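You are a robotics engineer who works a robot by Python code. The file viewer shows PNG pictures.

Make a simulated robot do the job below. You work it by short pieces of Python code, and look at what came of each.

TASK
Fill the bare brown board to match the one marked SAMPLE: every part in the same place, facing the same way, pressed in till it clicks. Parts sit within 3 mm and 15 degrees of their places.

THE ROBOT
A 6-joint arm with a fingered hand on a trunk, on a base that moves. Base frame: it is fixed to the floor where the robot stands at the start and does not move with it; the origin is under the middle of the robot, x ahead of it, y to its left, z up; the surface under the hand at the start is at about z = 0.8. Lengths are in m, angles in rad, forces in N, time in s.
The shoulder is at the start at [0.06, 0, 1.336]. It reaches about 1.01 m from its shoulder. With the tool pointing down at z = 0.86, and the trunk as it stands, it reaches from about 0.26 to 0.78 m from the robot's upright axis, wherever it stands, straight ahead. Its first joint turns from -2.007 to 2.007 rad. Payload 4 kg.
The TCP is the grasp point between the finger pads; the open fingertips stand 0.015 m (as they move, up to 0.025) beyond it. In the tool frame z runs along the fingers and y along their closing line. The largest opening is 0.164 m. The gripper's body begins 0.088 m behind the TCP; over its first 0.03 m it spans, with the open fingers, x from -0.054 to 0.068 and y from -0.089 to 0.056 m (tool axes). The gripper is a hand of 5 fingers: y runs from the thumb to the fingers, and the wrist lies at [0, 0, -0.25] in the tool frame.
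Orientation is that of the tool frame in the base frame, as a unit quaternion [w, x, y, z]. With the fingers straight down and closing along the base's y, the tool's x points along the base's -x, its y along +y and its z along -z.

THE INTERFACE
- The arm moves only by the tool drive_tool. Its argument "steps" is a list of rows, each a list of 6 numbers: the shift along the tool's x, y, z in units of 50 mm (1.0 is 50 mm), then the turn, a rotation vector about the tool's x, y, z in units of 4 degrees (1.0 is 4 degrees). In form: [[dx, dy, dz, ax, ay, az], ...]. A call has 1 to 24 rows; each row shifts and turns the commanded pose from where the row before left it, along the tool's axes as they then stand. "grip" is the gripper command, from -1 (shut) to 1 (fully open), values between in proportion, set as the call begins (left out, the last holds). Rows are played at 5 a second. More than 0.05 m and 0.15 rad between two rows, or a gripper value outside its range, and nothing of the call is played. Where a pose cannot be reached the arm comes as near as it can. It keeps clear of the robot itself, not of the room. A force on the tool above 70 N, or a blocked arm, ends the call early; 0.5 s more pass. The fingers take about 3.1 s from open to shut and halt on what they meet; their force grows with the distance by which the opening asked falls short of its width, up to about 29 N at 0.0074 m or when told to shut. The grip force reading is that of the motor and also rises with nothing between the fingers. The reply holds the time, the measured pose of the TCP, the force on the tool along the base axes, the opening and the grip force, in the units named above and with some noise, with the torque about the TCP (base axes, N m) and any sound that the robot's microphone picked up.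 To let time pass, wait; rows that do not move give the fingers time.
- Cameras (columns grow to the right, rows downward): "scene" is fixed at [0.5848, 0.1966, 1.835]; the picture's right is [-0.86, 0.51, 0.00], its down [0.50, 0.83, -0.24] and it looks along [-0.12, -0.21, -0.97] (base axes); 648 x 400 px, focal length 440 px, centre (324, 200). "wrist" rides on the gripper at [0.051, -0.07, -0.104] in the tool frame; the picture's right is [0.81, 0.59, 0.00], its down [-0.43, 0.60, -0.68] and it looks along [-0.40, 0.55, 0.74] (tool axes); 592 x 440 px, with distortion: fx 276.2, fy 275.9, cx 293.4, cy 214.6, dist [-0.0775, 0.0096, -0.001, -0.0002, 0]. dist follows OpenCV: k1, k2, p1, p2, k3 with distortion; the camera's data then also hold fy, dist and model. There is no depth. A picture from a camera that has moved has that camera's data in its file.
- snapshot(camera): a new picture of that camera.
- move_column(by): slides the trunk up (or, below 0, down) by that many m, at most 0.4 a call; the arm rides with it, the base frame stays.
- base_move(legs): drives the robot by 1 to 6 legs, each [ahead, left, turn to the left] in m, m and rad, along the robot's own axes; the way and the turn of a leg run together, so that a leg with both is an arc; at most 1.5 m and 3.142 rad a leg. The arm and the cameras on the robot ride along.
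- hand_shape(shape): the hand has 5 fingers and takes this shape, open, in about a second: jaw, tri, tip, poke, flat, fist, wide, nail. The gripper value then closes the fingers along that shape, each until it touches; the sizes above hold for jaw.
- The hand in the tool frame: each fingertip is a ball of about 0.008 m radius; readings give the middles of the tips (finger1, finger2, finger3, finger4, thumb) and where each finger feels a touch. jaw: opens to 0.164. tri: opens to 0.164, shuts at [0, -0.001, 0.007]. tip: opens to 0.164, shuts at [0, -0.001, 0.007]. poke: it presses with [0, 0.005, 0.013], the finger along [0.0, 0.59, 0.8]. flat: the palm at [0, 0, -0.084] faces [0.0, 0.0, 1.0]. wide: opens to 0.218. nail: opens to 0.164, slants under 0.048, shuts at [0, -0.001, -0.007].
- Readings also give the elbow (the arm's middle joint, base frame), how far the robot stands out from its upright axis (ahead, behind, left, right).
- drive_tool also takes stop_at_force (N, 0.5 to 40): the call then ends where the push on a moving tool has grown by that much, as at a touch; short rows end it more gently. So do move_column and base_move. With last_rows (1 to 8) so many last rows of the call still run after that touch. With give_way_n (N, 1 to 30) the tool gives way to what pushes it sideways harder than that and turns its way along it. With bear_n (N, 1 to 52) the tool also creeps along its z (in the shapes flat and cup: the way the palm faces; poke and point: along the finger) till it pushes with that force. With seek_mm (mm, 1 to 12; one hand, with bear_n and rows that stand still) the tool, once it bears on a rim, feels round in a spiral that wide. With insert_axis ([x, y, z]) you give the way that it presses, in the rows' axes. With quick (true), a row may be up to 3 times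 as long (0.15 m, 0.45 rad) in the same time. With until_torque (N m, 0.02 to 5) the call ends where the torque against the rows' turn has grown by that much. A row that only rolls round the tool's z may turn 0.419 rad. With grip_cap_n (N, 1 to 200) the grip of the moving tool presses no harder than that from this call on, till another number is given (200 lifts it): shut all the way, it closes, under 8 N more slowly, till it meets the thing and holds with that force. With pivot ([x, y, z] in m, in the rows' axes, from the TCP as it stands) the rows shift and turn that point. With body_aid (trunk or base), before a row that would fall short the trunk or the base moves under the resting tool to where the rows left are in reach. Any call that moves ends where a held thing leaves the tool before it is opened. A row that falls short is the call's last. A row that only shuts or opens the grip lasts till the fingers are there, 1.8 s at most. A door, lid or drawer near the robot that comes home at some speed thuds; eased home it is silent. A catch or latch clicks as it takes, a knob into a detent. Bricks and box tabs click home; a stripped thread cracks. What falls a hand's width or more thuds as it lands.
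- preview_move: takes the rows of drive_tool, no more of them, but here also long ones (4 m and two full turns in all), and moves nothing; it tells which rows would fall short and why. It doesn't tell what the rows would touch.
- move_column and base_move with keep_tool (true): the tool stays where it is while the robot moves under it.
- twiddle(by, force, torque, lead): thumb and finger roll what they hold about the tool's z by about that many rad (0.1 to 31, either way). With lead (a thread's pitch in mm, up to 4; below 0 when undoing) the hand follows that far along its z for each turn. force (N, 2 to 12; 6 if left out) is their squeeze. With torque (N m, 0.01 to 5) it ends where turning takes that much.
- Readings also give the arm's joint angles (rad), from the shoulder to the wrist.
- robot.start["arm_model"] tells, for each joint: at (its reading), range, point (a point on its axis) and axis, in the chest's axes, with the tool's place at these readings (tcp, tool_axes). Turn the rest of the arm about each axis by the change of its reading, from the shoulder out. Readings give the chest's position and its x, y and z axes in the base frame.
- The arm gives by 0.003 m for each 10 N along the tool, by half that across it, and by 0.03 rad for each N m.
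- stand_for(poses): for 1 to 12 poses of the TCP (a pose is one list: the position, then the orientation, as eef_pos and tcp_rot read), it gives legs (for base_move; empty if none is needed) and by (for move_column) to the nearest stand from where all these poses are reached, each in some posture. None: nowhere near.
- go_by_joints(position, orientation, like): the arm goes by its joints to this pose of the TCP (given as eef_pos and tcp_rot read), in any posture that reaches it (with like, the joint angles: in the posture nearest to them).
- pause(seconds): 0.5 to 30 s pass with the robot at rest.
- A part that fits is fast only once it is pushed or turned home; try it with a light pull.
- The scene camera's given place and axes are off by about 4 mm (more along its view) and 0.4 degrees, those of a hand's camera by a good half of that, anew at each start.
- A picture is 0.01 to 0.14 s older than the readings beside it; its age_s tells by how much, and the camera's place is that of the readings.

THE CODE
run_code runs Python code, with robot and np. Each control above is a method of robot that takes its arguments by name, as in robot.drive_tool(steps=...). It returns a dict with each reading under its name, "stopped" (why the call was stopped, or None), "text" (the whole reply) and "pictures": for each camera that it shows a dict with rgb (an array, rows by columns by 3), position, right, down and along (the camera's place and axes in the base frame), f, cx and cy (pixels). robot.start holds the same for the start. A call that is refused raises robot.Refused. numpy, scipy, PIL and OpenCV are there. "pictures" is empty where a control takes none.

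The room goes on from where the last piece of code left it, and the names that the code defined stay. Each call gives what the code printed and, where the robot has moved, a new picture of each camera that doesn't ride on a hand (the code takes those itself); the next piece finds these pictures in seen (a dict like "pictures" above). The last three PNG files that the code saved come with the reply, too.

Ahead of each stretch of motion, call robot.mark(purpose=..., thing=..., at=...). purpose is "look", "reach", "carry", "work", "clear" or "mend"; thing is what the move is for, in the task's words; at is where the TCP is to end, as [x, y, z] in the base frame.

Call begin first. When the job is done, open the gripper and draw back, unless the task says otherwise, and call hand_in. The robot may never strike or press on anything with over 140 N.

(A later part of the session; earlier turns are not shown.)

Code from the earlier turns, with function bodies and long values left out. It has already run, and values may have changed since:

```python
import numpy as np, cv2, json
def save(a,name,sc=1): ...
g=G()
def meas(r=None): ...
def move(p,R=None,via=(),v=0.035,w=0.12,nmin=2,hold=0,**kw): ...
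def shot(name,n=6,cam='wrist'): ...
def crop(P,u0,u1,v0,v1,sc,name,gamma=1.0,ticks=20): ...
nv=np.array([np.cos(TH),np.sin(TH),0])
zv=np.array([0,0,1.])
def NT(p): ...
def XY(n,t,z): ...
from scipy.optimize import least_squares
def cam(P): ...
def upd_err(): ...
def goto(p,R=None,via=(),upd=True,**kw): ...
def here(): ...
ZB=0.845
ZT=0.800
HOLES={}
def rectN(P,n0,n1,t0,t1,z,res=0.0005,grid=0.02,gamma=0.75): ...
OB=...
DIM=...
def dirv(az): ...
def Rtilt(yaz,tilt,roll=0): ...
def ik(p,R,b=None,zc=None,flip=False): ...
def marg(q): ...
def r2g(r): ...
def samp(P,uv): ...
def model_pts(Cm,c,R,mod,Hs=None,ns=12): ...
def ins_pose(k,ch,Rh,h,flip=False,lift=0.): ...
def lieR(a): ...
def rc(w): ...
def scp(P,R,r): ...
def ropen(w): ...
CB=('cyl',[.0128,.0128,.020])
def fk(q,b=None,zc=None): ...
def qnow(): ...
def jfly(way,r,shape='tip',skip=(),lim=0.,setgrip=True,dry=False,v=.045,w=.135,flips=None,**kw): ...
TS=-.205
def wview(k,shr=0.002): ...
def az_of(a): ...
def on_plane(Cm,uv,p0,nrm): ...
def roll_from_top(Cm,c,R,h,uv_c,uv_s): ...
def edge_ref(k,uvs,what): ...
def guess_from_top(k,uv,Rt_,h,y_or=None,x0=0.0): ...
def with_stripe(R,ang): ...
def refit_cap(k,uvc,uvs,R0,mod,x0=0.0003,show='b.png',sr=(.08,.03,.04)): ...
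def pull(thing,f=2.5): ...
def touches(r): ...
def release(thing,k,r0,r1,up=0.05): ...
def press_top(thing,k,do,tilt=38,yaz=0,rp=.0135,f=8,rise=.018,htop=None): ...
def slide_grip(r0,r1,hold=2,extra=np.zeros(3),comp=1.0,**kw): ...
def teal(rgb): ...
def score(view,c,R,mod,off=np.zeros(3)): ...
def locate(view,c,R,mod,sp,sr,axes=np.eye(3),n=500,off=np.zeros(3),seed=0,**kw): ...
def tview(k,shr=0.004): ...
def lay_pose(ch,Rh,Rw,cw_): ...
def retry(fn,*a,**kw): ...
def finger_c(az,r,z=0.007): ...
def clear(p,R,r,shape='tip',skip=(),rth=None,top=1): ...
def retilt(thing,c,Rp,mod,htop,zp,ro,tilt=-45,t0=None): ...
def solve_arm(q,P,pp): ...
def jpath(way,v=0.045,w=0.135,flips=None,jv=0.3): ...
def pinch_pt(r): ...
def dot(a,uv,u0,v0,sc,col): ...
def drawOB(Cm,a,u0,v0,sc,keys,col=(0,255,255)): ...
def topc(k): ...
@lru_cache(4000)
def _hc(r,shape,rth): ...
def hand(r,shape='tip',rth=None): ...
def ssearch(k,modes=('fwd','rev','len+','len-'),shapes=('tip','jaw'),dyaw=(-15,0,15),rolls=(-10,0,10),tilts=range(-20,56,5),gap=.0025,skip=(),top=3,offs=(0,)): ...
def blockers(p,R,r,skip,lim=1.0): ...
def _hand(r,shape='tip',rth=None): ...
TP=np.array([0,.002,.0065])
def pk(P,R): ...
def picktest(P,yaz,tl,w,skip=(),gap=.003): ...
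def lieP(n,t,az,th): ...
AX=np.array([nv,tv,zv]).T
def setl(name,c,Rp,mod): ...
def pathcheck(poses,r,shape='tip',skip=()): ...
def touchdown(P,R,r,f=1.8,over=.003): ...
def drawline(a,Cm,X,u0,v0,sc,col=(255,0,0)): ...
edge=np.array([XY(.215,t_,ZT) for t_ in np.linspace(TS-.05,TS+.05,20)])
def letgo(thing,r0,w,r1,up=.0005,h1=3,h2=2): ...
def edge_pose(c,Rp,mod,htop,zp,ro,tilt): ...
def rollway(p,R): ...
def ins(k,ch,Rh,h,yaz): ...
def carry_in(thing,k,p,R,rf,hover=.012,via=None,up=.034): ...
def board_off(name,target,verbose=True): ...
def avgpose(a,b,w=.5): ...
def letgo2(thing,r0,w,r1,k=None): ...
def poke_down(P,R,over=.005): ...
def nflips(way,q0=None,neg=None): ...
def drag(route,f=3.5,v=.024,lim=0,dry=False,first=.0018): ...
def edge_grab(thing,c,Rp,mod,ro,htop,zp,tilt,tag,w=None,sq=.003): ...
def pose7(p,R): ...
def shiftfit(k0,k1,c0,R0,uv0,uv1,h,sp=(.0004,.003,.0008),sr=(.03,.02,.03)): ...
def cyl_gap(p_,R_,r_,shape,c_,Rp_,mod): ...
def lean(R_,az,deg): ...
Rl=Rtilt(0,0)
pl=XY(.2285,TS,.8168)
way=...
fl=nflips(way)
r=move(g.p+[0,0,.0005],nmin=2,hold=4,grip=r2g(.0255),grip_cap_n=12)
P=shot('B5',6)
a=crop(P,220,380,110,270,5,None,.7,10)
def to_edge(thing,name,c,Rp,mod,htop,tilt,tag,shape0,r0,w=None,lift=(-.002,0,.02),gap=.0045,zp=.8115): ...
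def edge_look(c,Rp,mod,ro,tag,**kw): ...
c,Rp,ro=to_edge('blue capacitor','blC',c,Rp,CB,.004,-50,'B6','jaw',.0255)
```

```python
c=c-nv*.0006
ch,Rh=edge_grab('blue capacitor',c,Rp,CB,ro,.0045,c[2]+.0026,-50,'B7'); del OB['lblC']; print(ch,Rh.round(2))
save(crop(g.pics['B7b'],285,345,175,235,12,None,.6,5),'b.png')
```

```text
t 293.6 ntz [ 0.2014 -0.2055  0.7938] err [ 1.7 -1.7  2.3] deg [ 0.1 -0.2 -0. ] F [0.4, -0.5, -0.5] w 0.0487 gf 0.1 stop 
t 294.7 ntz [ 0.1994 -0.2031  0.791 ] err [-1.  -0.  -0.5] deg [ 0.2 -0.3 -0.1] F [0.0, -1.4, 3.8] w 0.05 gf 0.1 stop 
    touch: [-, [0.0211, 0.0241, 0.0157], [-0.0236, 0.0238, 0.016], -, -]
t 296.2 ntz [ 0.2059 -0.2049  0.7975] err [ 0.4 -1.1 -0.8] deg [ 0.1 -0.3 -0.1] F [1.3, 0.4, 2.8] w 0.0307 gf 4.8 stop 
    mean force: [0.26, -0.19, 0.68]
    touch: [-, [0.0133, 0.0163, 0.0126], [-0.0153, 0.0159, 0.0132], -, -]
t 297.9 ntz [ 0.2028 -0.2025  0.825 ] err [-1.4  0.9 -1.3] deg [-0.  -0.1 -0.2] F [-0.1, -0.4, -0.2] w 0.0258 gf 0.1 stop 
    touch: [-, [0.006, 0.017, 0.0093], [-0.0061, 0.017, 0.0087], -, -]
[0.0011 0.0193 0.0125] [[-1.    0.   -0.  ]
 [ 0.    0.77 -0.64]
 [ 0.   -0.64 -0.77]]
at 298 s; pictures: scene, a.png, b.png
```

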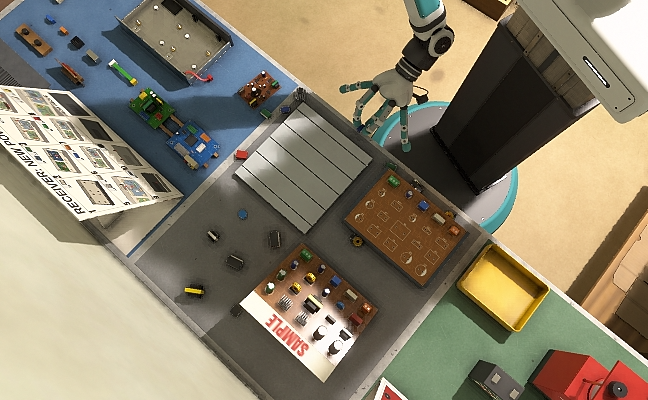

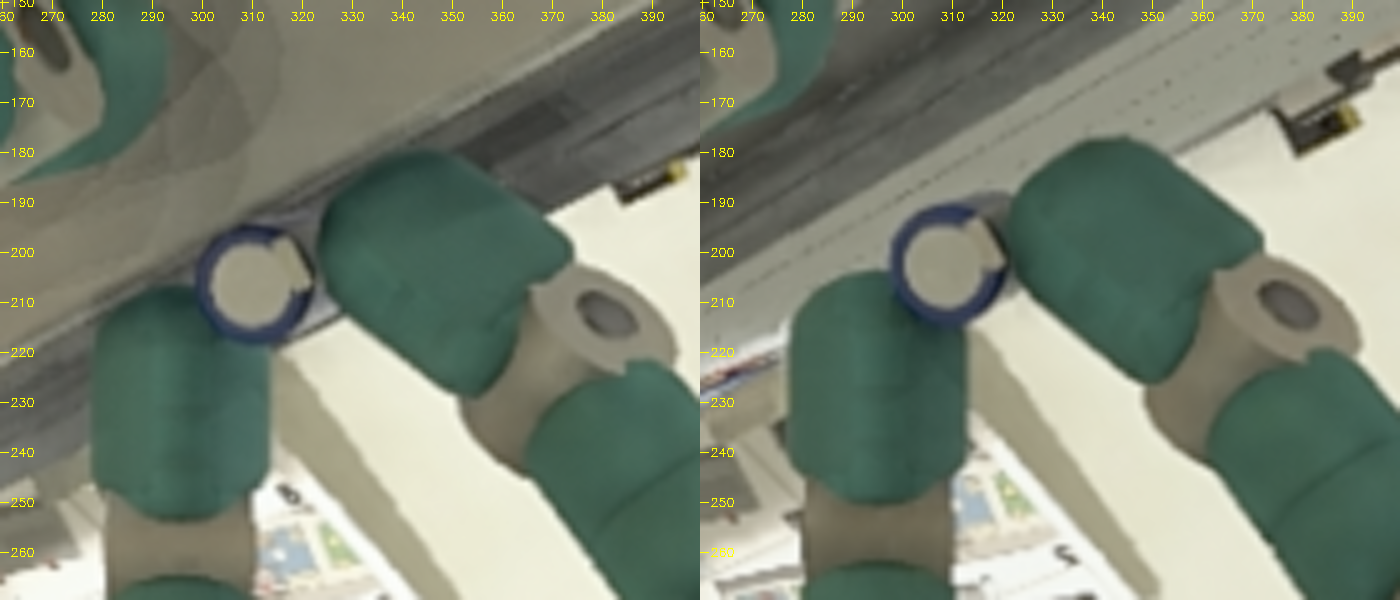

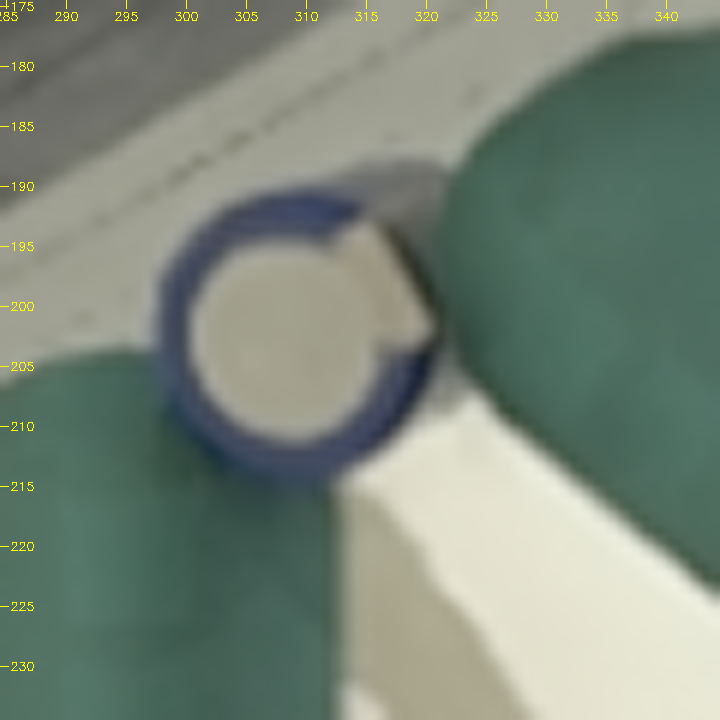

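```python
def disc_uv(k,u,v,rad=7.8):
    """centre of the bright top disc and of its tab, near (u,v)"""
    A=g.pics[k]['avg'].astype(np.float32); best=None; th=np.radians(np.arange(0,360,10)); d=np.c_[np.cos(th),np.sin(th)]
    L=lambda q:samp(g.pics[k],q)[...,:2].sum(-1)
    uv=np.array([u,v],float)
    for it in range(3):
        ss=np.arange(rad-2.5,rad+2.51,.125); pr=L(uv+d[:,None]*ss[None,:,None]); gr=pr[:,:-6]-pr[:,6:]; j=gr.argmax(1); rr=ss[3:-3][j]; ok=(gr.max(1)>.45*np.median(gr.max(1)))&(j>0)&(j<gr.shape[1]-1)
        q=(uv+d*rr[:,None])[ok]; s=least_squares(lambda x:np.linalg.norm(q-x[:2],axis=1)-x[2],[*uv,rad],loss='cauchy',f_scale=.3); uv,rad=s.x[:2],s.x[2]
    return uv,rad
print(disc_uv('B7b',308.4,202.7))
ch,Rh=refit_cap('B7b',(308.4,202.7),(318.3,197.6),Rh,CB)
g.rf=rc(.0128)-.0052
p,R=ins_pose('C13',ch+[0,-.0017,0],Rh,.020); print(az_of(R[:,1]),np.degrees(np.arcsin(-R[2,1])),clear(p,R,g.rf,top=2),ik(p,R))
p=p+XY(.0008,.0025,0)
r=carry_in('blue capacitor','C13',p,R,g.rf,via=[(XY(.26,-.12,.915),Rtilt(0,5))],up=.03)
P=shot('B8',6); do=board_off('B8','C13'); save(crop(P,280,345,170,235,12,None,.6,5),'a.png'); print(disc_uv('B8',306,200),r['fingertips'][1:3])
```

```text
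(array([308.505 , 202.6738]), np.float64(8.121316017016753))
fit d [-0.3  1.3  2.1] rot [ 1.4  1.1 -1.8] sd [0.5 0.6 0.9] [0.8 2.  2.7] n 42 rms 0.39 dims [12.8 12.8 20. ]
roll 178.2 c [ 0.  19.6 14.8] axis [-0.037 -0.621 -0.783] stripe [ 0.999 -0.008 -0.041]
-0.6171159076112389 38.42087176684482 [(10.1, 'holder', 'f2'), (14.8, 'bK18', 'th')] [-0.3878  1.3767  0.      1.4683  0.01    0.9686  0.0647]
clearance 10.5 ('table', 'th') 0 / 15
t 299.7 ntz [ 0.2303 -0.1636  0.8732] err [14.3 45.4 48.2] deg [ 1.7 31.9  8. ] F [0.3, -0.9, -0.2] w 0.0214 gf 0.0 stop stopped in row 7: the held thing left the tool; the commande
    touch: [-, [0.0059, 0.0169, 0.0091], [-0.0066, 0.0168, 0.0089], -, -]
STOPPED EARLY
Traceback (most recent call last):
  File "code168", line 16, in <module>
    P=shot('B8',6); do=board_off('B8','C13'); save(crop(P,280,345,170,235,12,None,.6,5),'a.png'); print(disc_uv('B8',306,200),r['fingertips'][1:3])
                       ~~~~~~~~~^^^^^^^^^^^^
  File "code127", line 12, in board_off
    o=np.array([x[2] for x in out]); dd=np.linalg.norm(o[:,None]-o[None],axis=2); ok=dd[(dd<.0011).sum(1).argmax()]<.0013
                                        ~~~~~~~~~~~~~~^^^^^^^^^^^^^^^^^^^^^^^^^^
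numpy.exceptions.AxisError: axis 2 is out of bounds for array of dimension 2
at 300 s; pictures: scene, b.png
```

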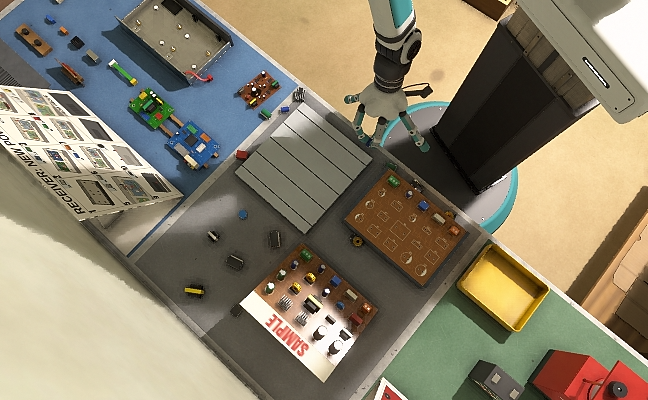

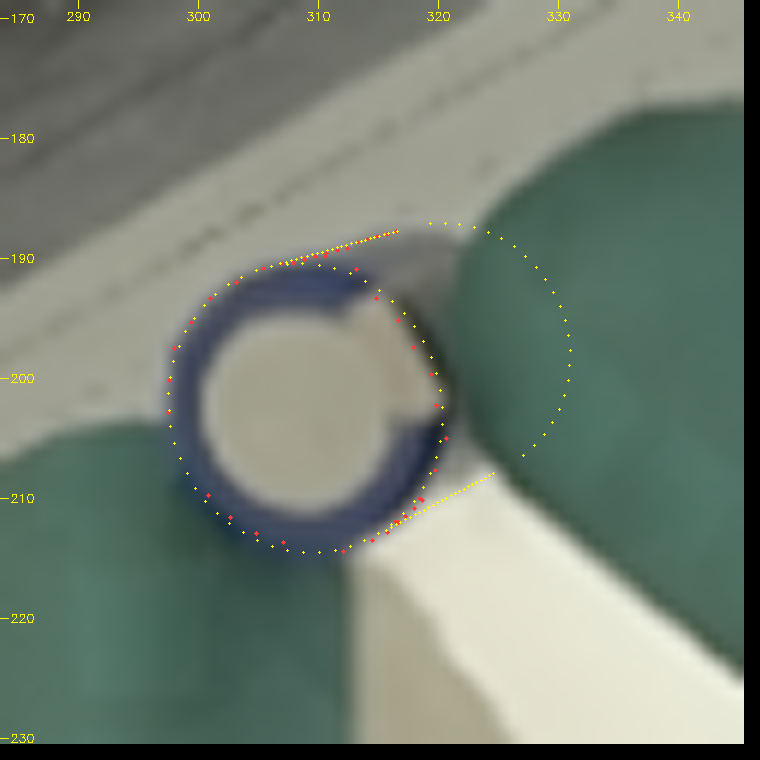

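```python
def carry_in(thing,k,p,R,rf,hover=.012,via=None,up=.03,setgrip=True,**kw):
    robot.mark(purpose='carry',thing=thing,at=list(p))
    via=[(XY(.26,-.12,.915),Rtilt(0,5))] if via is None else via
    way=list(via)+[(p+[0,0,up],R),(p+[0,0,hover],R)]
    for i in range(3):
        r=jfly(way,rf,w=.145,v=.047,flips=nflips(way),setgrip=setgrip and i==0,**kw)
        if not(r['stopped'] and 'held thing' in r['stopped'] and touches(r)): break
        d=[np.linalg.norm(here()-a) for a,b in way]; j=int(np.argmin(d))
        if j<len(way)-1 and (way[j+1][0]-way[j][0])@(here()-way[j][0])>0: j+=1
        way=way[j:]
    return r
r=carry_in('blue capacitor','C13',p,R,g.rf,setgrip=False)
P=shot('B8',6); do=board_off('B8','C13'); save(crop(P,280,345,170,235,12,None,.6,5),'a.png'); print(disc_uv('B8',306,200),r['fingertips'][1:3])
```

```text
clearance 22.1 ('holder', 'f2') 10 / 11
t 304.2 ntz [0.3186 0.0348 0.8879] err [-0.3  2.3 -1.8] deg [-0.2 -0.   0.4] F [-0.5, 0.1, -0.1] w 0.0219 gf 0.1 stop 
    touch: [-, [0.0062, 0.0142, 0.0078], [-0.0062, 0.0148, 0.0081], -, -]
board offset mm [2.11 2.2 ] [('V12', -1, [2.3, 2.5]), ('L14', 1, [2.1, 2.2]), ('T8', 1, [2.1, 2.1]), ('T8', -1, [2.1, 2.2]), ('V12', 1, [2.2, 2.6]), ('L14', -1, [2.1, 2.0]), ('D7', -1, [1.8, 2.0]), ('D7', 1, [1.8, 2.1]), ('L9', -1, [2.5, 2.3])]
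(array([305.2624, 198.9001]), np.float64(8.278204592542195)) [[0.0107, 0.0167, 0.0075], [-0.0112, 0.016, 0.007]]
at 304 s; pictures: scene, a.png
```

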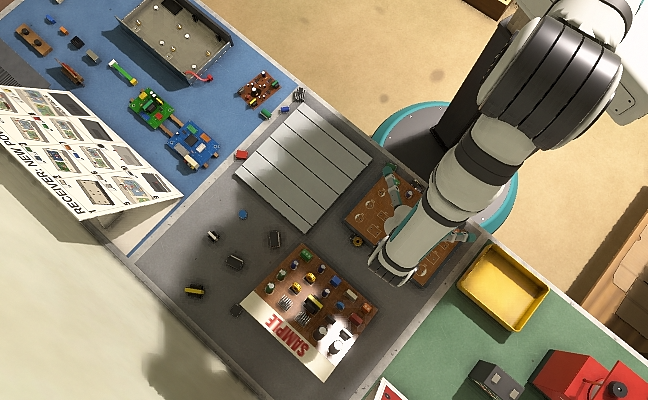

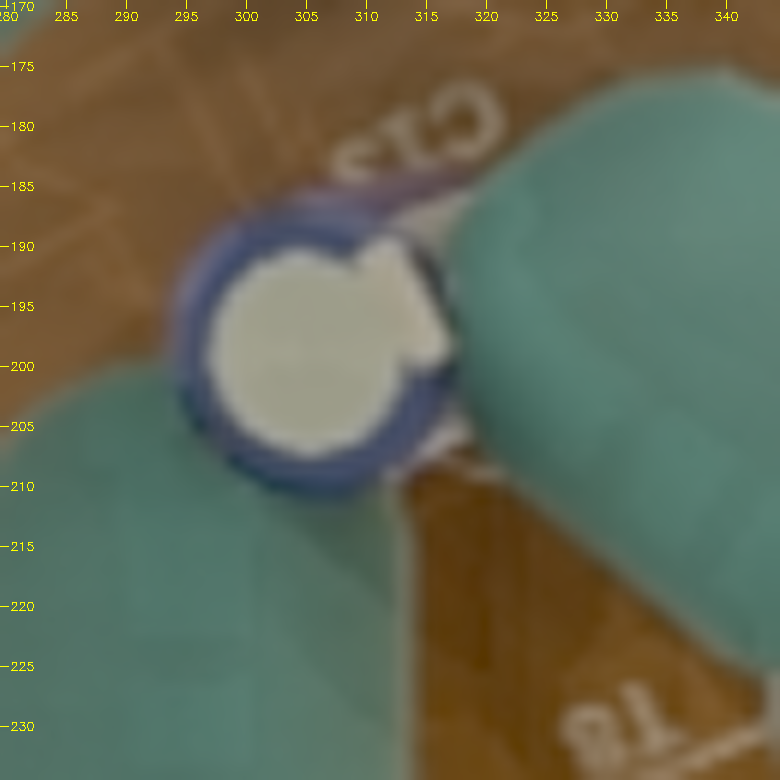

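```python
def sym_axis(R0):
    z=R0[:,2]*[0,1,1]; z/=np.linalg.norm(z); x=np.array([np.sign(R0[0,0]),0,0.]); return np.array([x,np.cross(z,x),z]).T
ch2,Rh2=refit_cap('B8',(305.26,198.9),(314.8,193.8),sym_axis(Rh),CB,sr=(.06,.012,.012))
p,R=ins_pose('C13',ch2,Rh2,.020); print(az_of(R[:,1]),np.degrees(np.arcsin(-R[2,1])),'pins',((ch2-Rh2[:,2]*.014)*1e3).round(1),NT(p+do-here()))
```

```text
fit d [-0.1 -0.4  0.2] rot [ 1.7  0.3 -0.2] sd [0.4 0.5 0.8] [0.9 0.7 0.7] n 40 rms 0.53 dims [12.8 12.8 20. ]
roll -0.6 c [ 0.2 15.  13.3] axis [-0.006 -0.598 -0.802] stripe [ 1.     0.005 -0.011]
0.3419334384301638 36.71000000975402 pins [ 0.3 23.3 24.5] [ 0.0017 -0.0034 -0.0133]
at 304 s; pictures: b.png
```

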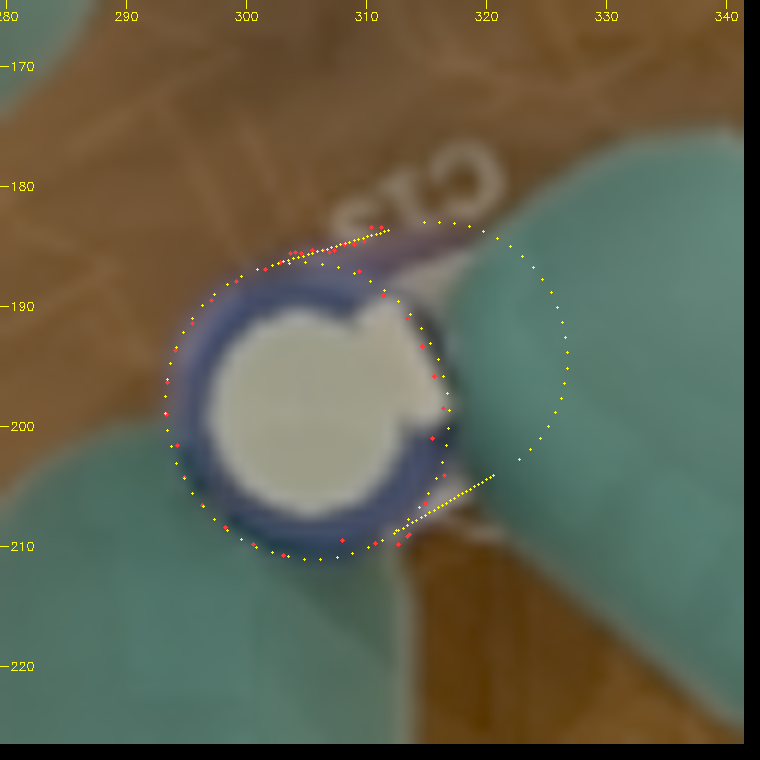

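```python
def insert(thing,p,R,f=8,first=.0065,over=.005):
    robot.mark(purpose='work',thing=thing,at=list(p))
    r=goto(p+[0,0,first],R,v=.003,w=.03)
    print('hover error',(NT(here()-p)*1e3).round(1))
    r=goto(p-[0,0,over],R,via=[(p+[0,0,first-.0015],R)],v=.002,w=.03,stop_at_force=f,upd=False); g.R=R
    print('vs seat (n,t,z mm)',(NT(meas()[0]-p)*1e3).round(1),'SNAP' if 'snap' in r['text'] else 'no snap'); return r
r=insert('blue capacitor',p+do,R,f=7)
P=shot('B9',6); save(crop(P,250,390,150,270,6,None,.7,10),'a.png')
```

```text
t 305.6 ntz [0.3196 0.0308 0.8816] err [-0.5 -0.7  0.5] deg [-0.4 -0.1 -0. ] F [-0.1, -0.1, 0.2] w 0.0222 gf 0.1 stop 
    touch: [-, [0.0061, 0.0146, 0.0091], [-0.0066, 0.014, 0.0081], -, -]
hover error [-0.7 -0.6  7. ]
t 307.9 ntz [0.3205 0.0316 0.8709] err [0.1 0.4 1.3] deg [-0.5 -0.3  0.1] F [0.5, -1.0, 5.4] w 0.0213 gf 0.0 stop 
    touch: [-, [0.0052, 0.0134, 0.0074], [-0.0058, 0.0125, 0.0085], -, -]
    heard: snap
vs seat (n,t,z mm) [ 0.2  0.3 -3.7] SNAP
at 308 s; pictures: scene, a.png
```

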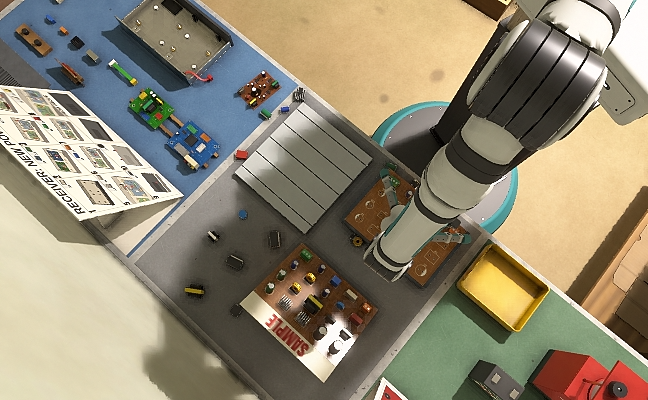

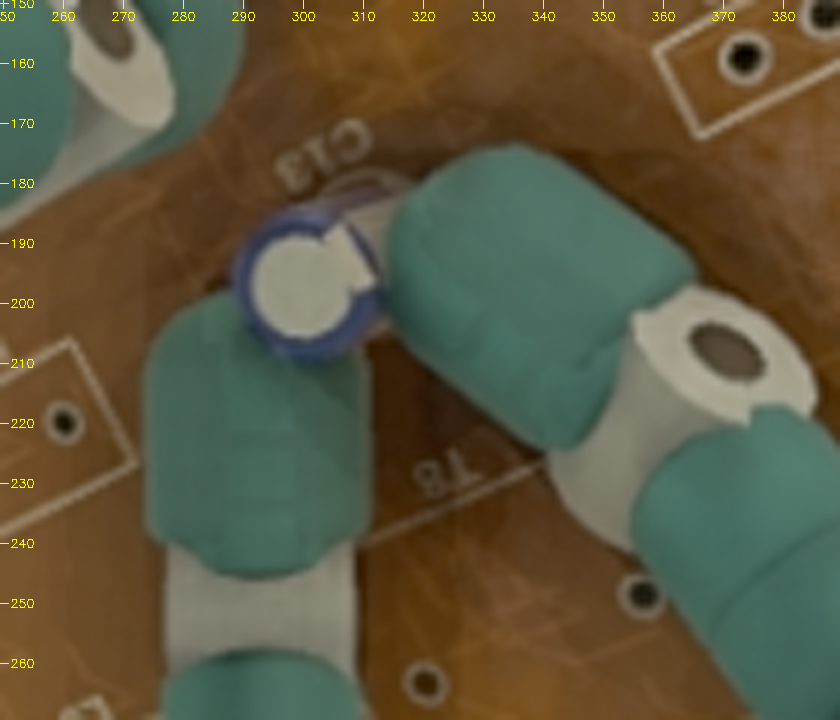

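```python
r=letgo2('blue capacitor',g.rf,.0128,.030,'C13')
P=shot('B10',6); save(crop(P,250,410,150,290,6,None,.7,10),'a.png')
save(rectN(cam('O1'),.42,.47,-.06,-.01,.811,res=.0001,grid=.01),'b.png')
```

```text
t 309.0 ntz [0.3182 0.0306 0.8734] err [ 1.  -0.4  0.2] deg [-0.4 -0.2 -0.1] F [1.3, -1.2, 0.7] w 0.0294 gf 0.1 stop 
    mean force: [0.2, -0.59, 0.67]
    touch: [-, -, [-0.0052, 0.0194, 0.009], -, -]
t 310.2 ntz [0.3137 0.032  0.8768] err [-1.2  0.4  1. ] deg [-0.3 -0.2 -0.2] F [0.0, -0.4, -0.6] w 0.0346 gf 0.1 stop 
    mean force: [-0.26, -0.11, 0.23]
t 311.4 ntz [0.3139 0.0321 0.8768] err [-0.3  0.7  0.5] deg [-0.2 -0.2 -0. ] F [-0.5, 0.5, 0.9] w 0.0422 gf 0.0 stop 
    mean force: [0.32, 0.15, 0.23]
x [16.9 17.7] want 17.6 free no pop
at 311 s; pictures: scene, a.png, b.png
```

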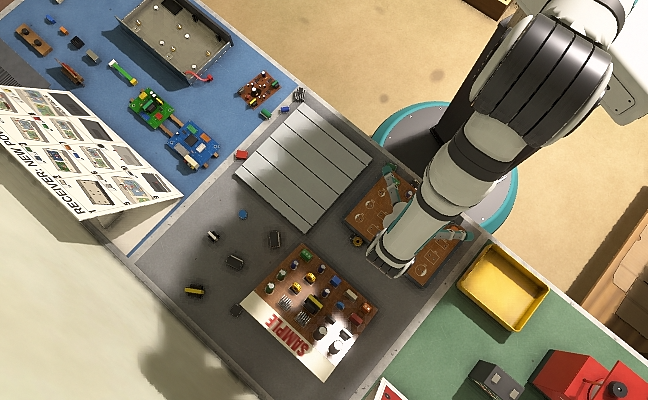

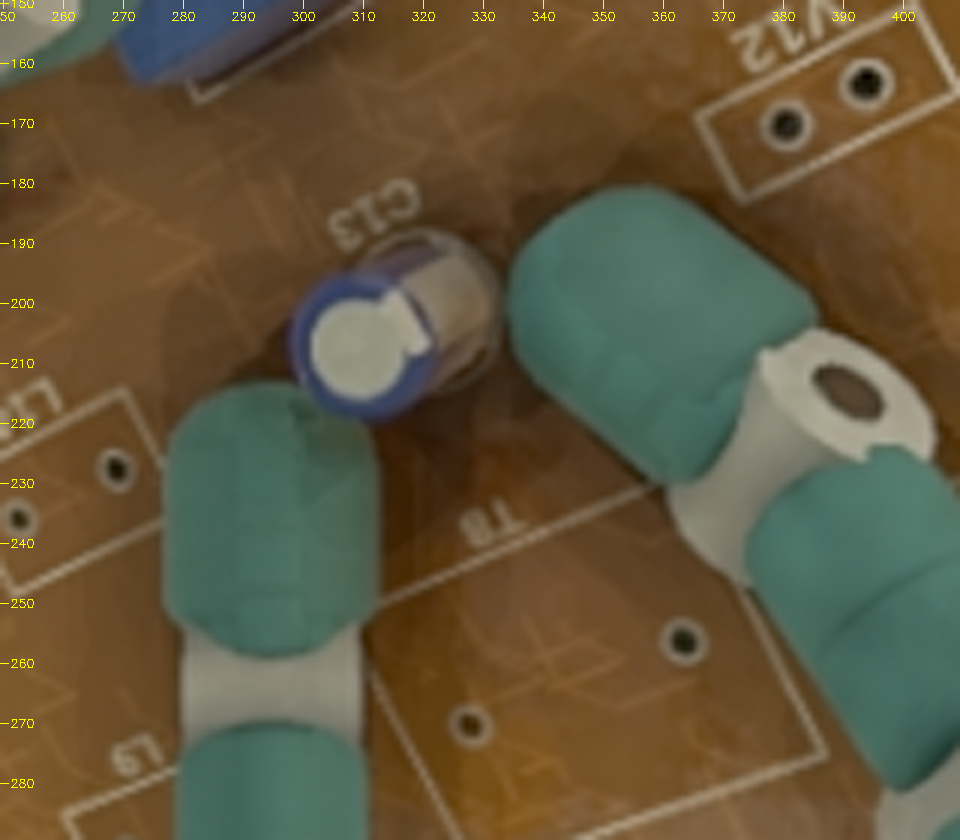

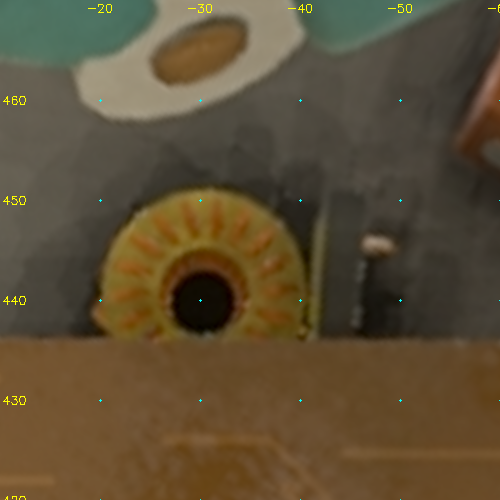

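```python
OB['ltorB']=(XY(.4405,-.0322,.806),lieR(dirv(-87)),np.array([.011,.006,.0122]))
L=[]
for yz in range(-180,180,15):
    for tl in range(-25,26,5):
        for rl in(-12,-6,0,6,12):
            R_=Rtilt(yz,tl,rl); p_=pk(XY(.4415,-.0305,.820),R_); cl=clear(p_,R_,0,'poke',skip=('ltorB','table'))
            if cl[0]>1: L.append((min(cl[0],4)-.2*abs(rl)-.03*abs(tl),yz,tl,rl,cl,round(marg(ik(p_,R_)),2)))
L.sort(key=lambda x:-x[0]); [print(x[1:]) for x in L[:10]]
for n_,t_ in[(.485,.14),(.49,.15),(.495,.16),(.50,.16)]:
    print(n_,t_,[(tl,picktest(XY(n_,t_,.8095),-87,tl,.021,gap=.004)) for tl in(5,12,20)])
```

```text
(-180, -10, 0, (2.5, 'holder', 'th'), np.float64(-0.1))
(-165, -10, 0, (2.5, 'holder', 'th'), np.float64(0.06))
(165, -10, 0, (2.5, 'holder', 'th'), np.float64(-0.02))
(-180, -15, 0, (2.5, 'holder', 'th'), np.float64(-0.1))
(-165, -15, 0, (2.5, 'holder', 'th'), np.float64(0.04))
(-150, -15, 0, (2.5, 'holder', 'th'), np.float64(0.18))
(150, -15, 0, (2.5, 'holder', 'th'), np.float64(0.11))
(165, -15, 0, (2.5, 'holder', 'th'), np.float64(-0.03))
(-180, -20, 0, (2.5, 'holder', 'th'), np.float64(-0.11))
(-165, -20, 0, (2.5, 'holder', 'th'), np.float64(0.03))
0.485 0.14 [(5, ((-6.9, 'bin', 'f4'), np.float64(0.98))), (12, ((-3.5, 'bin', 'f4'), np.float64(1.0))), (20, ((1.4, 'bin', 'f4'), np.float64(0.95)))]
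0.49 0.15 [(5, ((-8.5, 'bin', 'f4'), np.float64(0.95))), (12, ((-8.3, 'bin', 'f4'), np.float64(0.97))), (20, ((-7.6, 'bin', 'f4'), np.float64(0.94)))]
0.495 0.16 [(5, ((-3.5, 'bin', 'f4'), np.float64(0.91))), (12, ((-3.3, 'bin', 'f4'), np.float64(0.94))), (20, ((-3.0, 'bin', 'f4'), np.float64(0.94)))]
0.5 0.16 [(5, ((1.5, 'bin', 'f4'), np.float64(0.89))), (12, ((1.7, 'bin', 'f4'), np.float64(0.92))), (20, ((2.0, 'bin', 'f4'), np.float64(0.93)))]
at 311 s; pictures: none, as the robot has not moved
```

```python
for yz in(-135,-120,-105):
    x=[l for l in L if l[1]==yz][:2]; print([y[1:] for y in x])
R=Rtilt(-135,-18)
print([(n_,t_,clear(pk(XY(n_,t_,.820),R),R,0,'poke',skip=('ltorB','table')),ik(pk(XY(n_,t_,.82),R),R)[4:].round(2)) for n_,t_ in[(.4415,-.0305),(.455,-.015),(.47,.03),(.48,.08),(.50,.15)]])
print(picktest(XY(.501,.15,.8095),-87,12,.021,gap=.004),clear(scp(XY(.501,.15,.8095),Rtilt(-87,12),.038),Rtilt(-87,12),.038,top=4))
```

```text
[(-135, -5, -6, (2.2, 'holder', 'f4'), np.float64(0.71)), (-135, -5, -12, (2.5, 'holder', 'th'), np.float64(0.83))]
[(-120, -5, -12, (2.5, 'holder', 'th'), np.float64(0.82)), (-120, 0, -12, (2.3, 'holder', 'f3'), np.float64(0.87))]
[(-105, -5, -12, (2.5, 'holder', 'th'), np.float64(0.83)), (-105, 0, -12, (2.3, 'holder', 'f3'), np.float64(0.86))]
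[(0.4415, -0.0305, (-6.0, 'holder', 'f4'), array([-0.36,  0.63,  2.73])), (0.455, -0.015, (2.6, 'holder', 'f4'), array([-0.33,  0.67,  2.72])), (0.47, 0.03, (5.5, 'sK18', 'f1'), array([-0.28,  0.74,  2.74])), (0.48, 0.08, (-3.0, 'sJ16', 'f1'), array([-0.23,  0.8 ,  2.77])), (0.5, 0.15, (-13.1, 'card2', 'body'), array([-0.17,  0.95,  2.81]))]
((2.7, 'bin', 'f4'), np.float64(0.93)) [(2.5, 'table', 'f2'), (2.7, 'bin', 'f4'), (4.2, 'card2', 'f1'), (17.6, 'sample', 'f2')]
at 311 s; pictures: none, as the robot has not moved
```

```python
rt=[(.4415,-.0305,-15),(.452,-.02,-12),(.468,.02,-7),(.478,.07,-4),(.488,.115,-2),(.501,.151,0)]
for n_,t_,tl in rt:
    R_=Rtilt(-150,tl); p_=pk(XY(n_,t_,.820),R_); print(n_,t_,clear(p_,R_,0,'poke',skip=('ltorB','table'),top=2),ik(p_,R_)[4:].round(2))
for yz in(-145,-140):
    print(yz,[clear(pk(XY(.4415,-.0305,.82),Rtilt(yz,tl,rl)),Rtilt(yz,tl,rl),0,'poke',skip=('ltorB','table')) for tl,rl in((-12,0),(-15,0),(-10,-3))])
```

```text
0.4415 -0.0305 [(2.5, 'holder', 'th'), (22.8, 'sT8', 'body')] [-0.23  0.61  2.83]
0.452 -0.02 [(3.4, 'holder', 'f3'), (15.8, 'sC19', 'f1')] [-0.19  0.56  2.81]
0.468 0.02 [(4.4, 'holder', 'f3'), (13.9, 'sK18', 'f1')] [-0.12  0.47  2.79]
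0.478 0.07 [(4.6, 'holder', 'f3'), (13.5, 'sF17', 'f1')] [-0.06  0.43  2.82]
0.488 0.115 [(5.4, 'sJ16', 'f1'), (7.9, 'holder', 'f3')] [-0.02  0.43  2.86]
0.501 0.151 [(13.9, 'sC11', 'f1'), (14.2, 'holder', 'f3')] [0.   0.43 2.89]
-145 [(-1.0, 'holder', 'f4'), (-1.1, 'holder', 'f4'), (1.8, 'holder', 'f4')]
-140 [(-3.0, 'holder', 'f4'), (-3.7, 'holder', 'f4'), (0.1, 'holder', 'f4')]
at 311 s; pictures: none, as the robot has not moved
```

```python
R=Rtilt(-150,-15); Pc=XY(.4418,-.031,.8205)
robot.mark(purpose='reach',thing='toroid',at=list(pk(Pc,R)))
way=[(here()+[0,0,.03],g.R),(XY(.39,0,.93),Rtilt(-60,14)),(XY(.45,-.03,.91),Rtilt(-150,-10))]
fl=nflips(way); print([ik(a,b,flip=f).round(2) for (a,b),f in zip(way,fl)])
r=jfly(way,.030,flips=fl,setgrip=False,w=.147,lim=-1)
r=robot.hand_shape(shape='poke'); g.last=r
way=[(pk(Pc+XY(.003,0,.035),R),R),(pk(Pc+XY(.001,0,.008),R),R)]
r=jfly(way,0,'poke',flips=nflips(way),skip=('ltorB',),setgrip=False,v=.02)
P=shot('T1',6); a=crop(P,220,380,110,250,5,None,.7,10); drawOB(cam('T1'),a,220,110,5,['ltorB','holder']); save(a,'a.png')
save(rectN(cam('T1'),.42,.47,-.06,-.01,.811,res=.0001,grid=.01),'b.png'); print(NT(here()+g.R@TP))
```

```text
[array([-0.38,  1.28,  0.  ,  1.58,  0.04,  0.92,  0.03]), array([-0.19,  1.06,  0.  ,  1.85,  0.49,  0.42,  0.46]), array([-0.29,  1.18,  0.  ,  1.6 , -0.18,  0.53,  2.76])]
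clearance 4.6 ('bC13', 'f3') 0 / 21
t 316.2 ntz [ 0.4507 -0.0296  0.9097] err [ 0.6  0.6 -0.3] deg [-0.1 -0.1  0.2] F [0.0, 0.2, -1.3] w 0.0422 gf 0.0 stop 
clearance 3.8 ('holder', 'th') 5 / 6
t 319.4 ntz [ 0.4459 -0.0295  0.8332] err [ 0.1 -0.3 -1.1] deg [-0.3 -0.3  0. ] F [0.5, 0.5, 0.2] w 0.0 gf 0.2 stop 
[ 0.4428 -0.0313  0.8274]
at 319 s; pictures: scene, a.png, b.png
```

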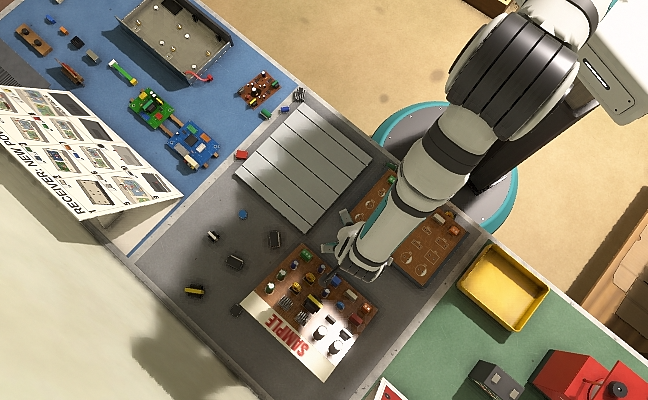

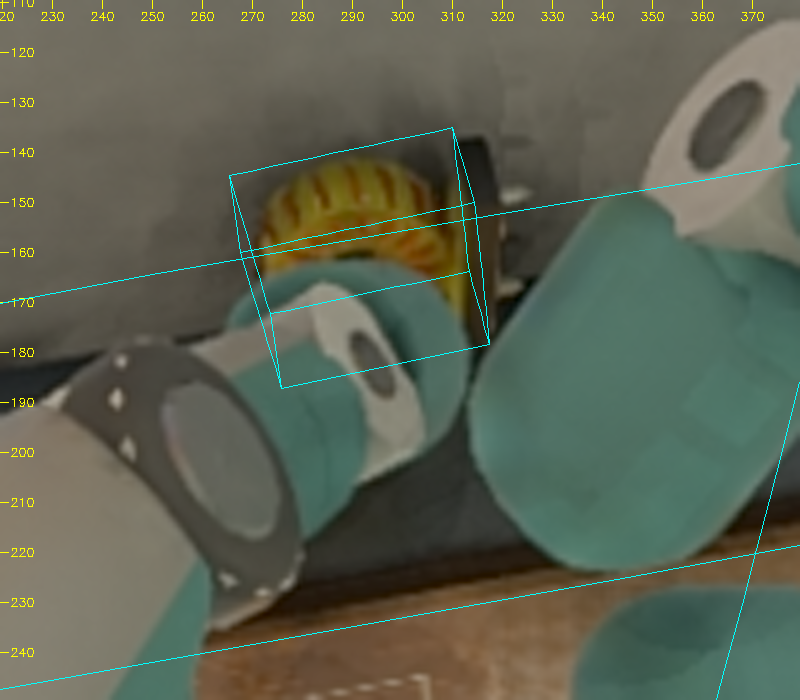

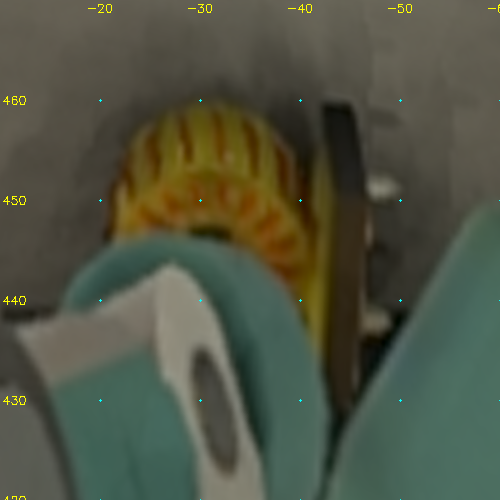

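```python
r=poke_down(XY(.4428,-.0313,.8205),R)
P=shot('T2',4); a=crop(P,250,340,130,210,7,None,.6,10)
robot.mark(purpose='carry',thing='toroid',at=list(XY(.501,.151,.827)))
r=drag([(.453,-.021,Rtilt(-150,-12.5)),(.468,.02,Rtilt(-149,-8))],v=.011,f=3,lim=-2)
P=shot('T3',4); b=crop(P,250,340,130,210,7,None,.6,10); save(np.hstack([a,b]),'a.png')
```

```text
t 321.1 ntz [ 0.4446 -0.0297  0.8256] err [-1.2 -0.6 -7.6] deg [-0.2 -0.3  0.1] F [0.1, 0.6, 1.8] w 0.0 gf 0.0 stop stopped in row 6: the force on the tool changed by as much a
    touch: [-, -, -, -, [0.0044, 0.0005, 0.0147]]
tip [ 0.4415 -0.0315  0.8198]
clearance 3.4 ('holder', 'f3') 1 / 7
t 323.0 ntz [0.4708 0.0208 0.8255] err [ 0.5 -0.6 -0.5] deg [-0.3 -0.2  0.1] F [-0.3, -1.0, 4.8] w 0.0 gf 0.0 stop 
    touch: [-, -, -, -, [0.0053, -0.0004, 0.0149]]
at 323 s; pictures: scene, a.png
```

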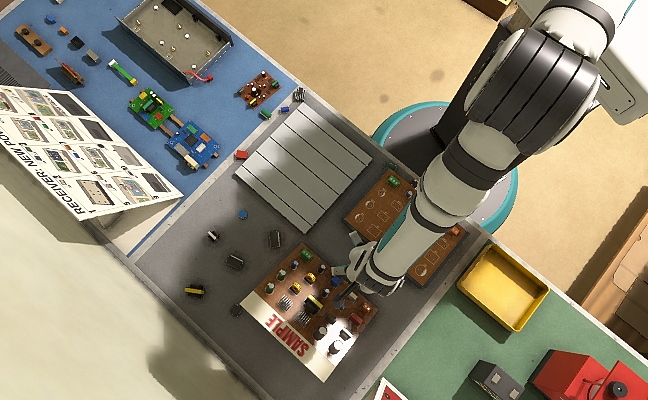

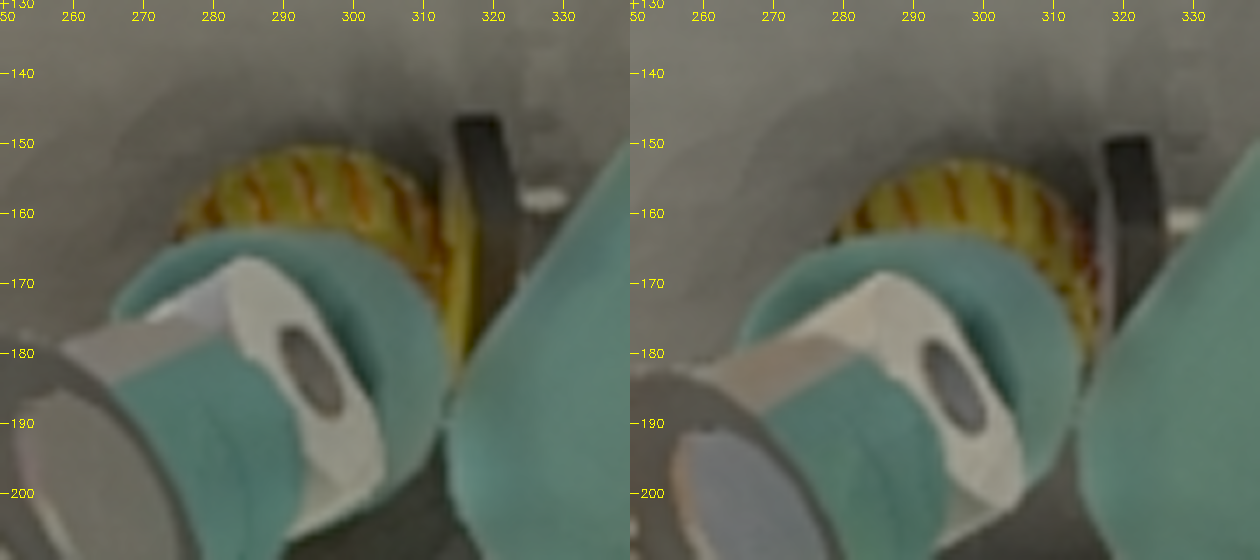

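```python
r=drag([(.478,.07,Rtilt(-148,-5)),(.488,.115,Rtilt(-147,-3)),(.501,.152,Rtilt(-146,-1))],v=.013,f=3,lim=-2)
robot.mark(purpose='clear',thing='toroid',at=list(here()+[0,0,.045])); upd_err()
r=goto(here()+XY(0,0,.05),v=.02)
P=shot('T4',6); save(rectN(cam('T4'),.475,.525,.125,.175,.811,res=.00007,grid=.01),'a.png')
```

```text
clearance 3.4 ('sJ16', 'f1') 8 / 13
t 326.3 ntz [0.5024 0.1533 0.8269] err [-0.4 -0.   1.1] deg [-0.3  0.2  0.1] F [-0.7, -0.6, 0.9] w 0.0 gf 0.1 stop 
t 327.8 ntz [0.502  0.1537 0.8762] err [-0.5  0.3 -0.7] deg [-0.3  0.2  0.1] F [0.1, 0.1, -0.2] w 0.0 gf 0.1 stop 
at 328 s; pictures: scene, a.png
```

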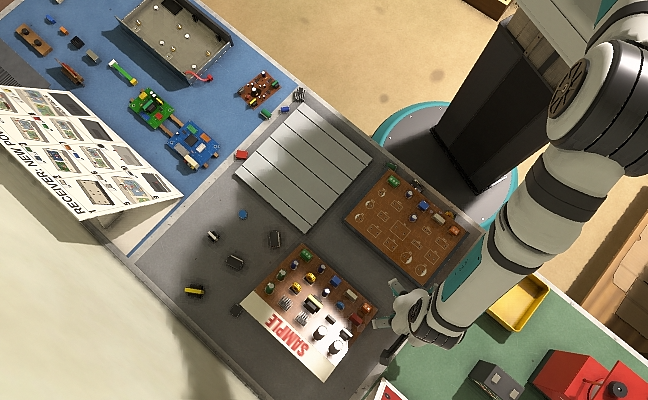

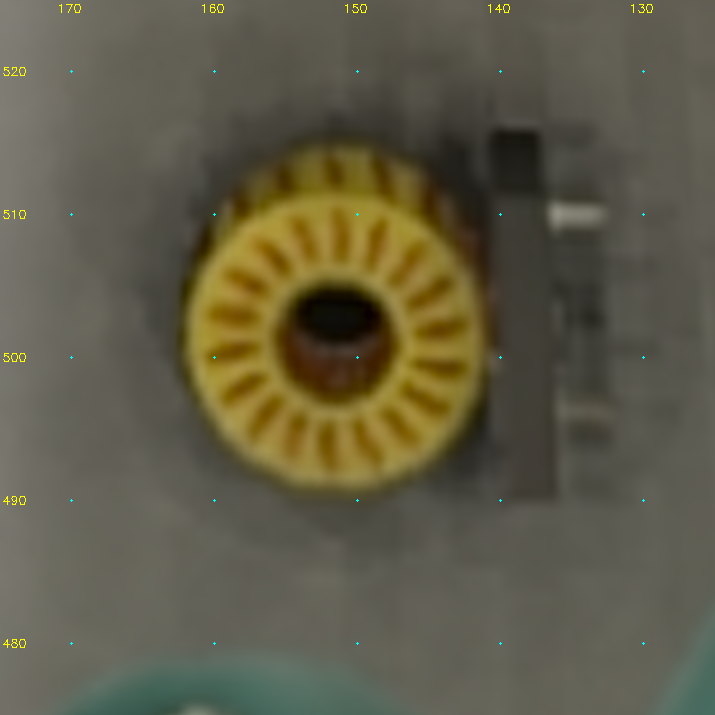

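```python
_model_pts=model_pts
def inside(Lp,mod,m=.0004):
    d=np.array(mod[1])/2-m
    if mod[0]=='box': return (np.abs(Lp)<d).all(-1)
    if mod[0]=='cyly': return (np.hypot(Lp[...,0],Lp[...,2])<d[0])&(np.abs(Lp[...,1])<d[1])
    return (np.hypot(Lp[...,0],Lp[...,1])<d[0])&(np.abs(Lp[...,2])<d[2])
def model_pts(Cm,c,R,mod,Hs=None,ns=12):
    if mod[0]!='multi': return _model_pts(Cm,c,R,mod,Hs,ns)
    eye=R.T@(Cm['position']-c); Ls=[];Ts=[]
    for i,(m,o) in enumerate(mod[2]):
        o=np.array(o); L,T=_model_pts(Cm,c+R@o,R,m,Hs,ns)
        if not len(L): continue
        L=L+o; d=eye-L; d/=np.linalg.norm(d,axis=1)[:,None]; S=L[:,None]+d[:,None]*np.linspace(0,.04,41)[None,:,None]; ok=np.ones(len(L),bool)
        for j,(m2,o2) in enumerate(mod[2]):
            if j!=i: ok&=~inside(S-np.array(o2),m2,-.0005).any(1)
        Ls.append(L[ok]);Ts.append(T[ok])
    return np.vstack(Ls),np.vstack(Ts)
def tormod(D=.021,tr=.009,pw=.0213,pt=.012,ph=.0036,h=.0253): return ('multi',[pw,pt,h],[(('cyly',[D,tr,D]),(0,0,h/2-D/2)),(('box',[pw,pt,ph]),(0,0,-h/2+ph/2))])
TM=tormod()
c,Rp=lieP(.5012,.1493,-88,.0115)
AXp=np.array([Rp[:,0],Rp[:,2],zv]).T
c,Rp=locate(wview('T4'),c,Rp,TM,(.001,.001,.0008),(.06,.005,.05),axes=AXp,show='b.png'); print(NT(c),az_of(-Rp[:,2]),Rp[2].round(3))
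Cw=cam('B10'); d_=board_off('B10','L14',False); print([(NT(on_plane(Cw,uv,np.array([0,0,ZB]),zv)-d_)-[*HOLES['L14'][:2],0]).round(4) for uv in[(270,214.5),(252,248.3)]])
```

```text
coarse [ 0.6 -0.1  0.2] [ 0.3  0.  -0.2] 28.8
fit d [ 0.5  0.1 -1.2] rot [-0.4  0.2 -1.2] sd [0.3 0.1 0.7] [1.2 0.3 0.7] n 117 rms 0.49 dims [21.3 12.  25.3]
[0.5001 0.1493 0.8047] -89.4660801656894 [0.004 1.    0.001]
[array([-0.0073,  0.0122,  0.845 ]), array([ 0.007 , -0.0121,  0.845 ])]
at 328 s; pictures: b.png
```

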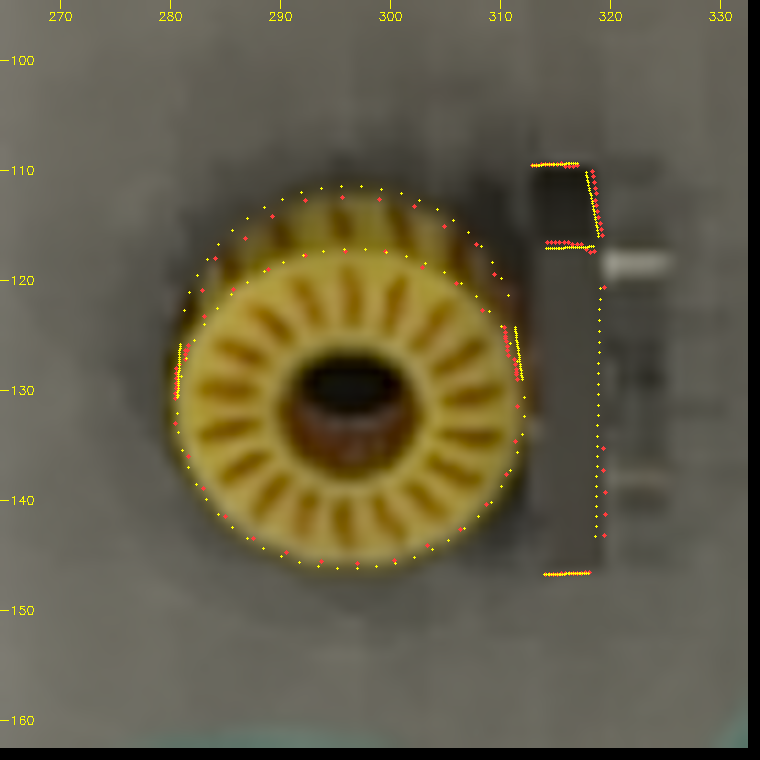

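```python
TM=tormod(.0208,.0085,.0213,.0113,.0036,.0254); DIM['L14']=DIM['L9']=(21.3,11.3,25.4)
c[2]=ZT+.0056; setl('torB',c,Rp,TM)
def approach(thing,name,c,Rp,mod,Pk,R,w,tag,gap=.0045,r0=None,via=(),v=.012,sp=(.002,.002,.0008),lim=0):
    ro=rc(w+2*gap); p=scp(Pk,R,ro); robot.mark(purpose='reach',thing=thing,at=list(p))
    g.r0=r0; way=list(via)+[(p+[0,0,.025],R),(p+[0,0,.006],R)]
    try: r=jfly(way,ro,skip=('l'+name,),v=v,w=.1 if r0==.09 else .145,flips=nflips(way),lim=lim)
    finally: g.r0=None
    P=shot(tag,6); c,Rp=locate(wview(tag),c,Rp,mod,sp,(.005,.005,.03),axes=AX,show='b.png'); print(NT(c),az_of(-Rp[:,2]),NT(pinch_pt(ro)),r['fingertips'][1:3])
    save(crop(P,230,410,130,290,5,None,.7,10),'a.png'); return c,Rp,ro
R=Rtilt(az_of(-Rp[:,2]),12); Pk=np.r_[(c+Rp[:,2]*.0022)[:2],.8098]
robot.mark(purpose='reach',thing='toroid',at=list(Pk))
Rq=Rtilt(-100,6); pq=XY(.497,.175,.905); print(clear(pq,Rq,.09,top=2))
way=[(pq,Rq)]; r=jfly(way,0,'poke',flips=nflips(way),setgrip=False,w=.145)
r=robot.hand_shape(shape='tip'); g.last=r; upd_err()
c,Rp,ro=approach('toroid','torB',c,Rp,TM,Pk,R,.0208,'T5',r0=.09,v=.01)
```

```text
[(0.4, 'card2', 'f1'), (33.8, 'sJ16', 'f2')]
clearance 13.2 ('card2', 'body') 2 / 8
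t 330.0 ntz [0.4989 0.1755 0.9048] err [ 1.7  1.  -0.2] deg [-0.5  0.   0. ] F [0.3, 0.3, 0.1] w 0.0 gf 0.1 stop 
clearance -1.3 ('card2', 'f1') 0 / 10
Traceback (most recent call last):
  File "code180", line 15, in <module>
    c,Rp,ro=approach('toroid','torB',c,Rp,TM,Pk,R,.0208,'T5',r0=.09,v=.01)
            ~~~~~~~~^^^^^^^^^^^^^^^^^^^^^^^^^^^^^^^^^^^^^^^^^^^^^^^^^^^^^^
  File "code180", line 6, in approach
    try: r=jfly(way,ro,skip=('l'+name,),v=v,w=.1 if r0==.09 else .145,flips=nflips(way),lim=lim)
           ~~~~^^^^^^^^^^^^^^^^^^^^^^^^^^^^^^^^^^^^^^^^^^^^^^^^^^^^^^^^^^^^^^^^^^^^^^^^^^^^^^^^^
  File "code55", line 24, in jfly
    ps=jpath(way,v,w,flips); safe(ps,r,shape,skip,lim)
                             ~~~~^^^^^^^^^^^^^^^^^^^^^
  File "code39", line 9, in safe
    if c[0][0]<lim: raise RuntimeError('too close')
                    ^^^^^^^^^^^^^^^^^^^^^^^^^^^^^^^
RuntimeError: too close
at 331 s; pictures: scene
```

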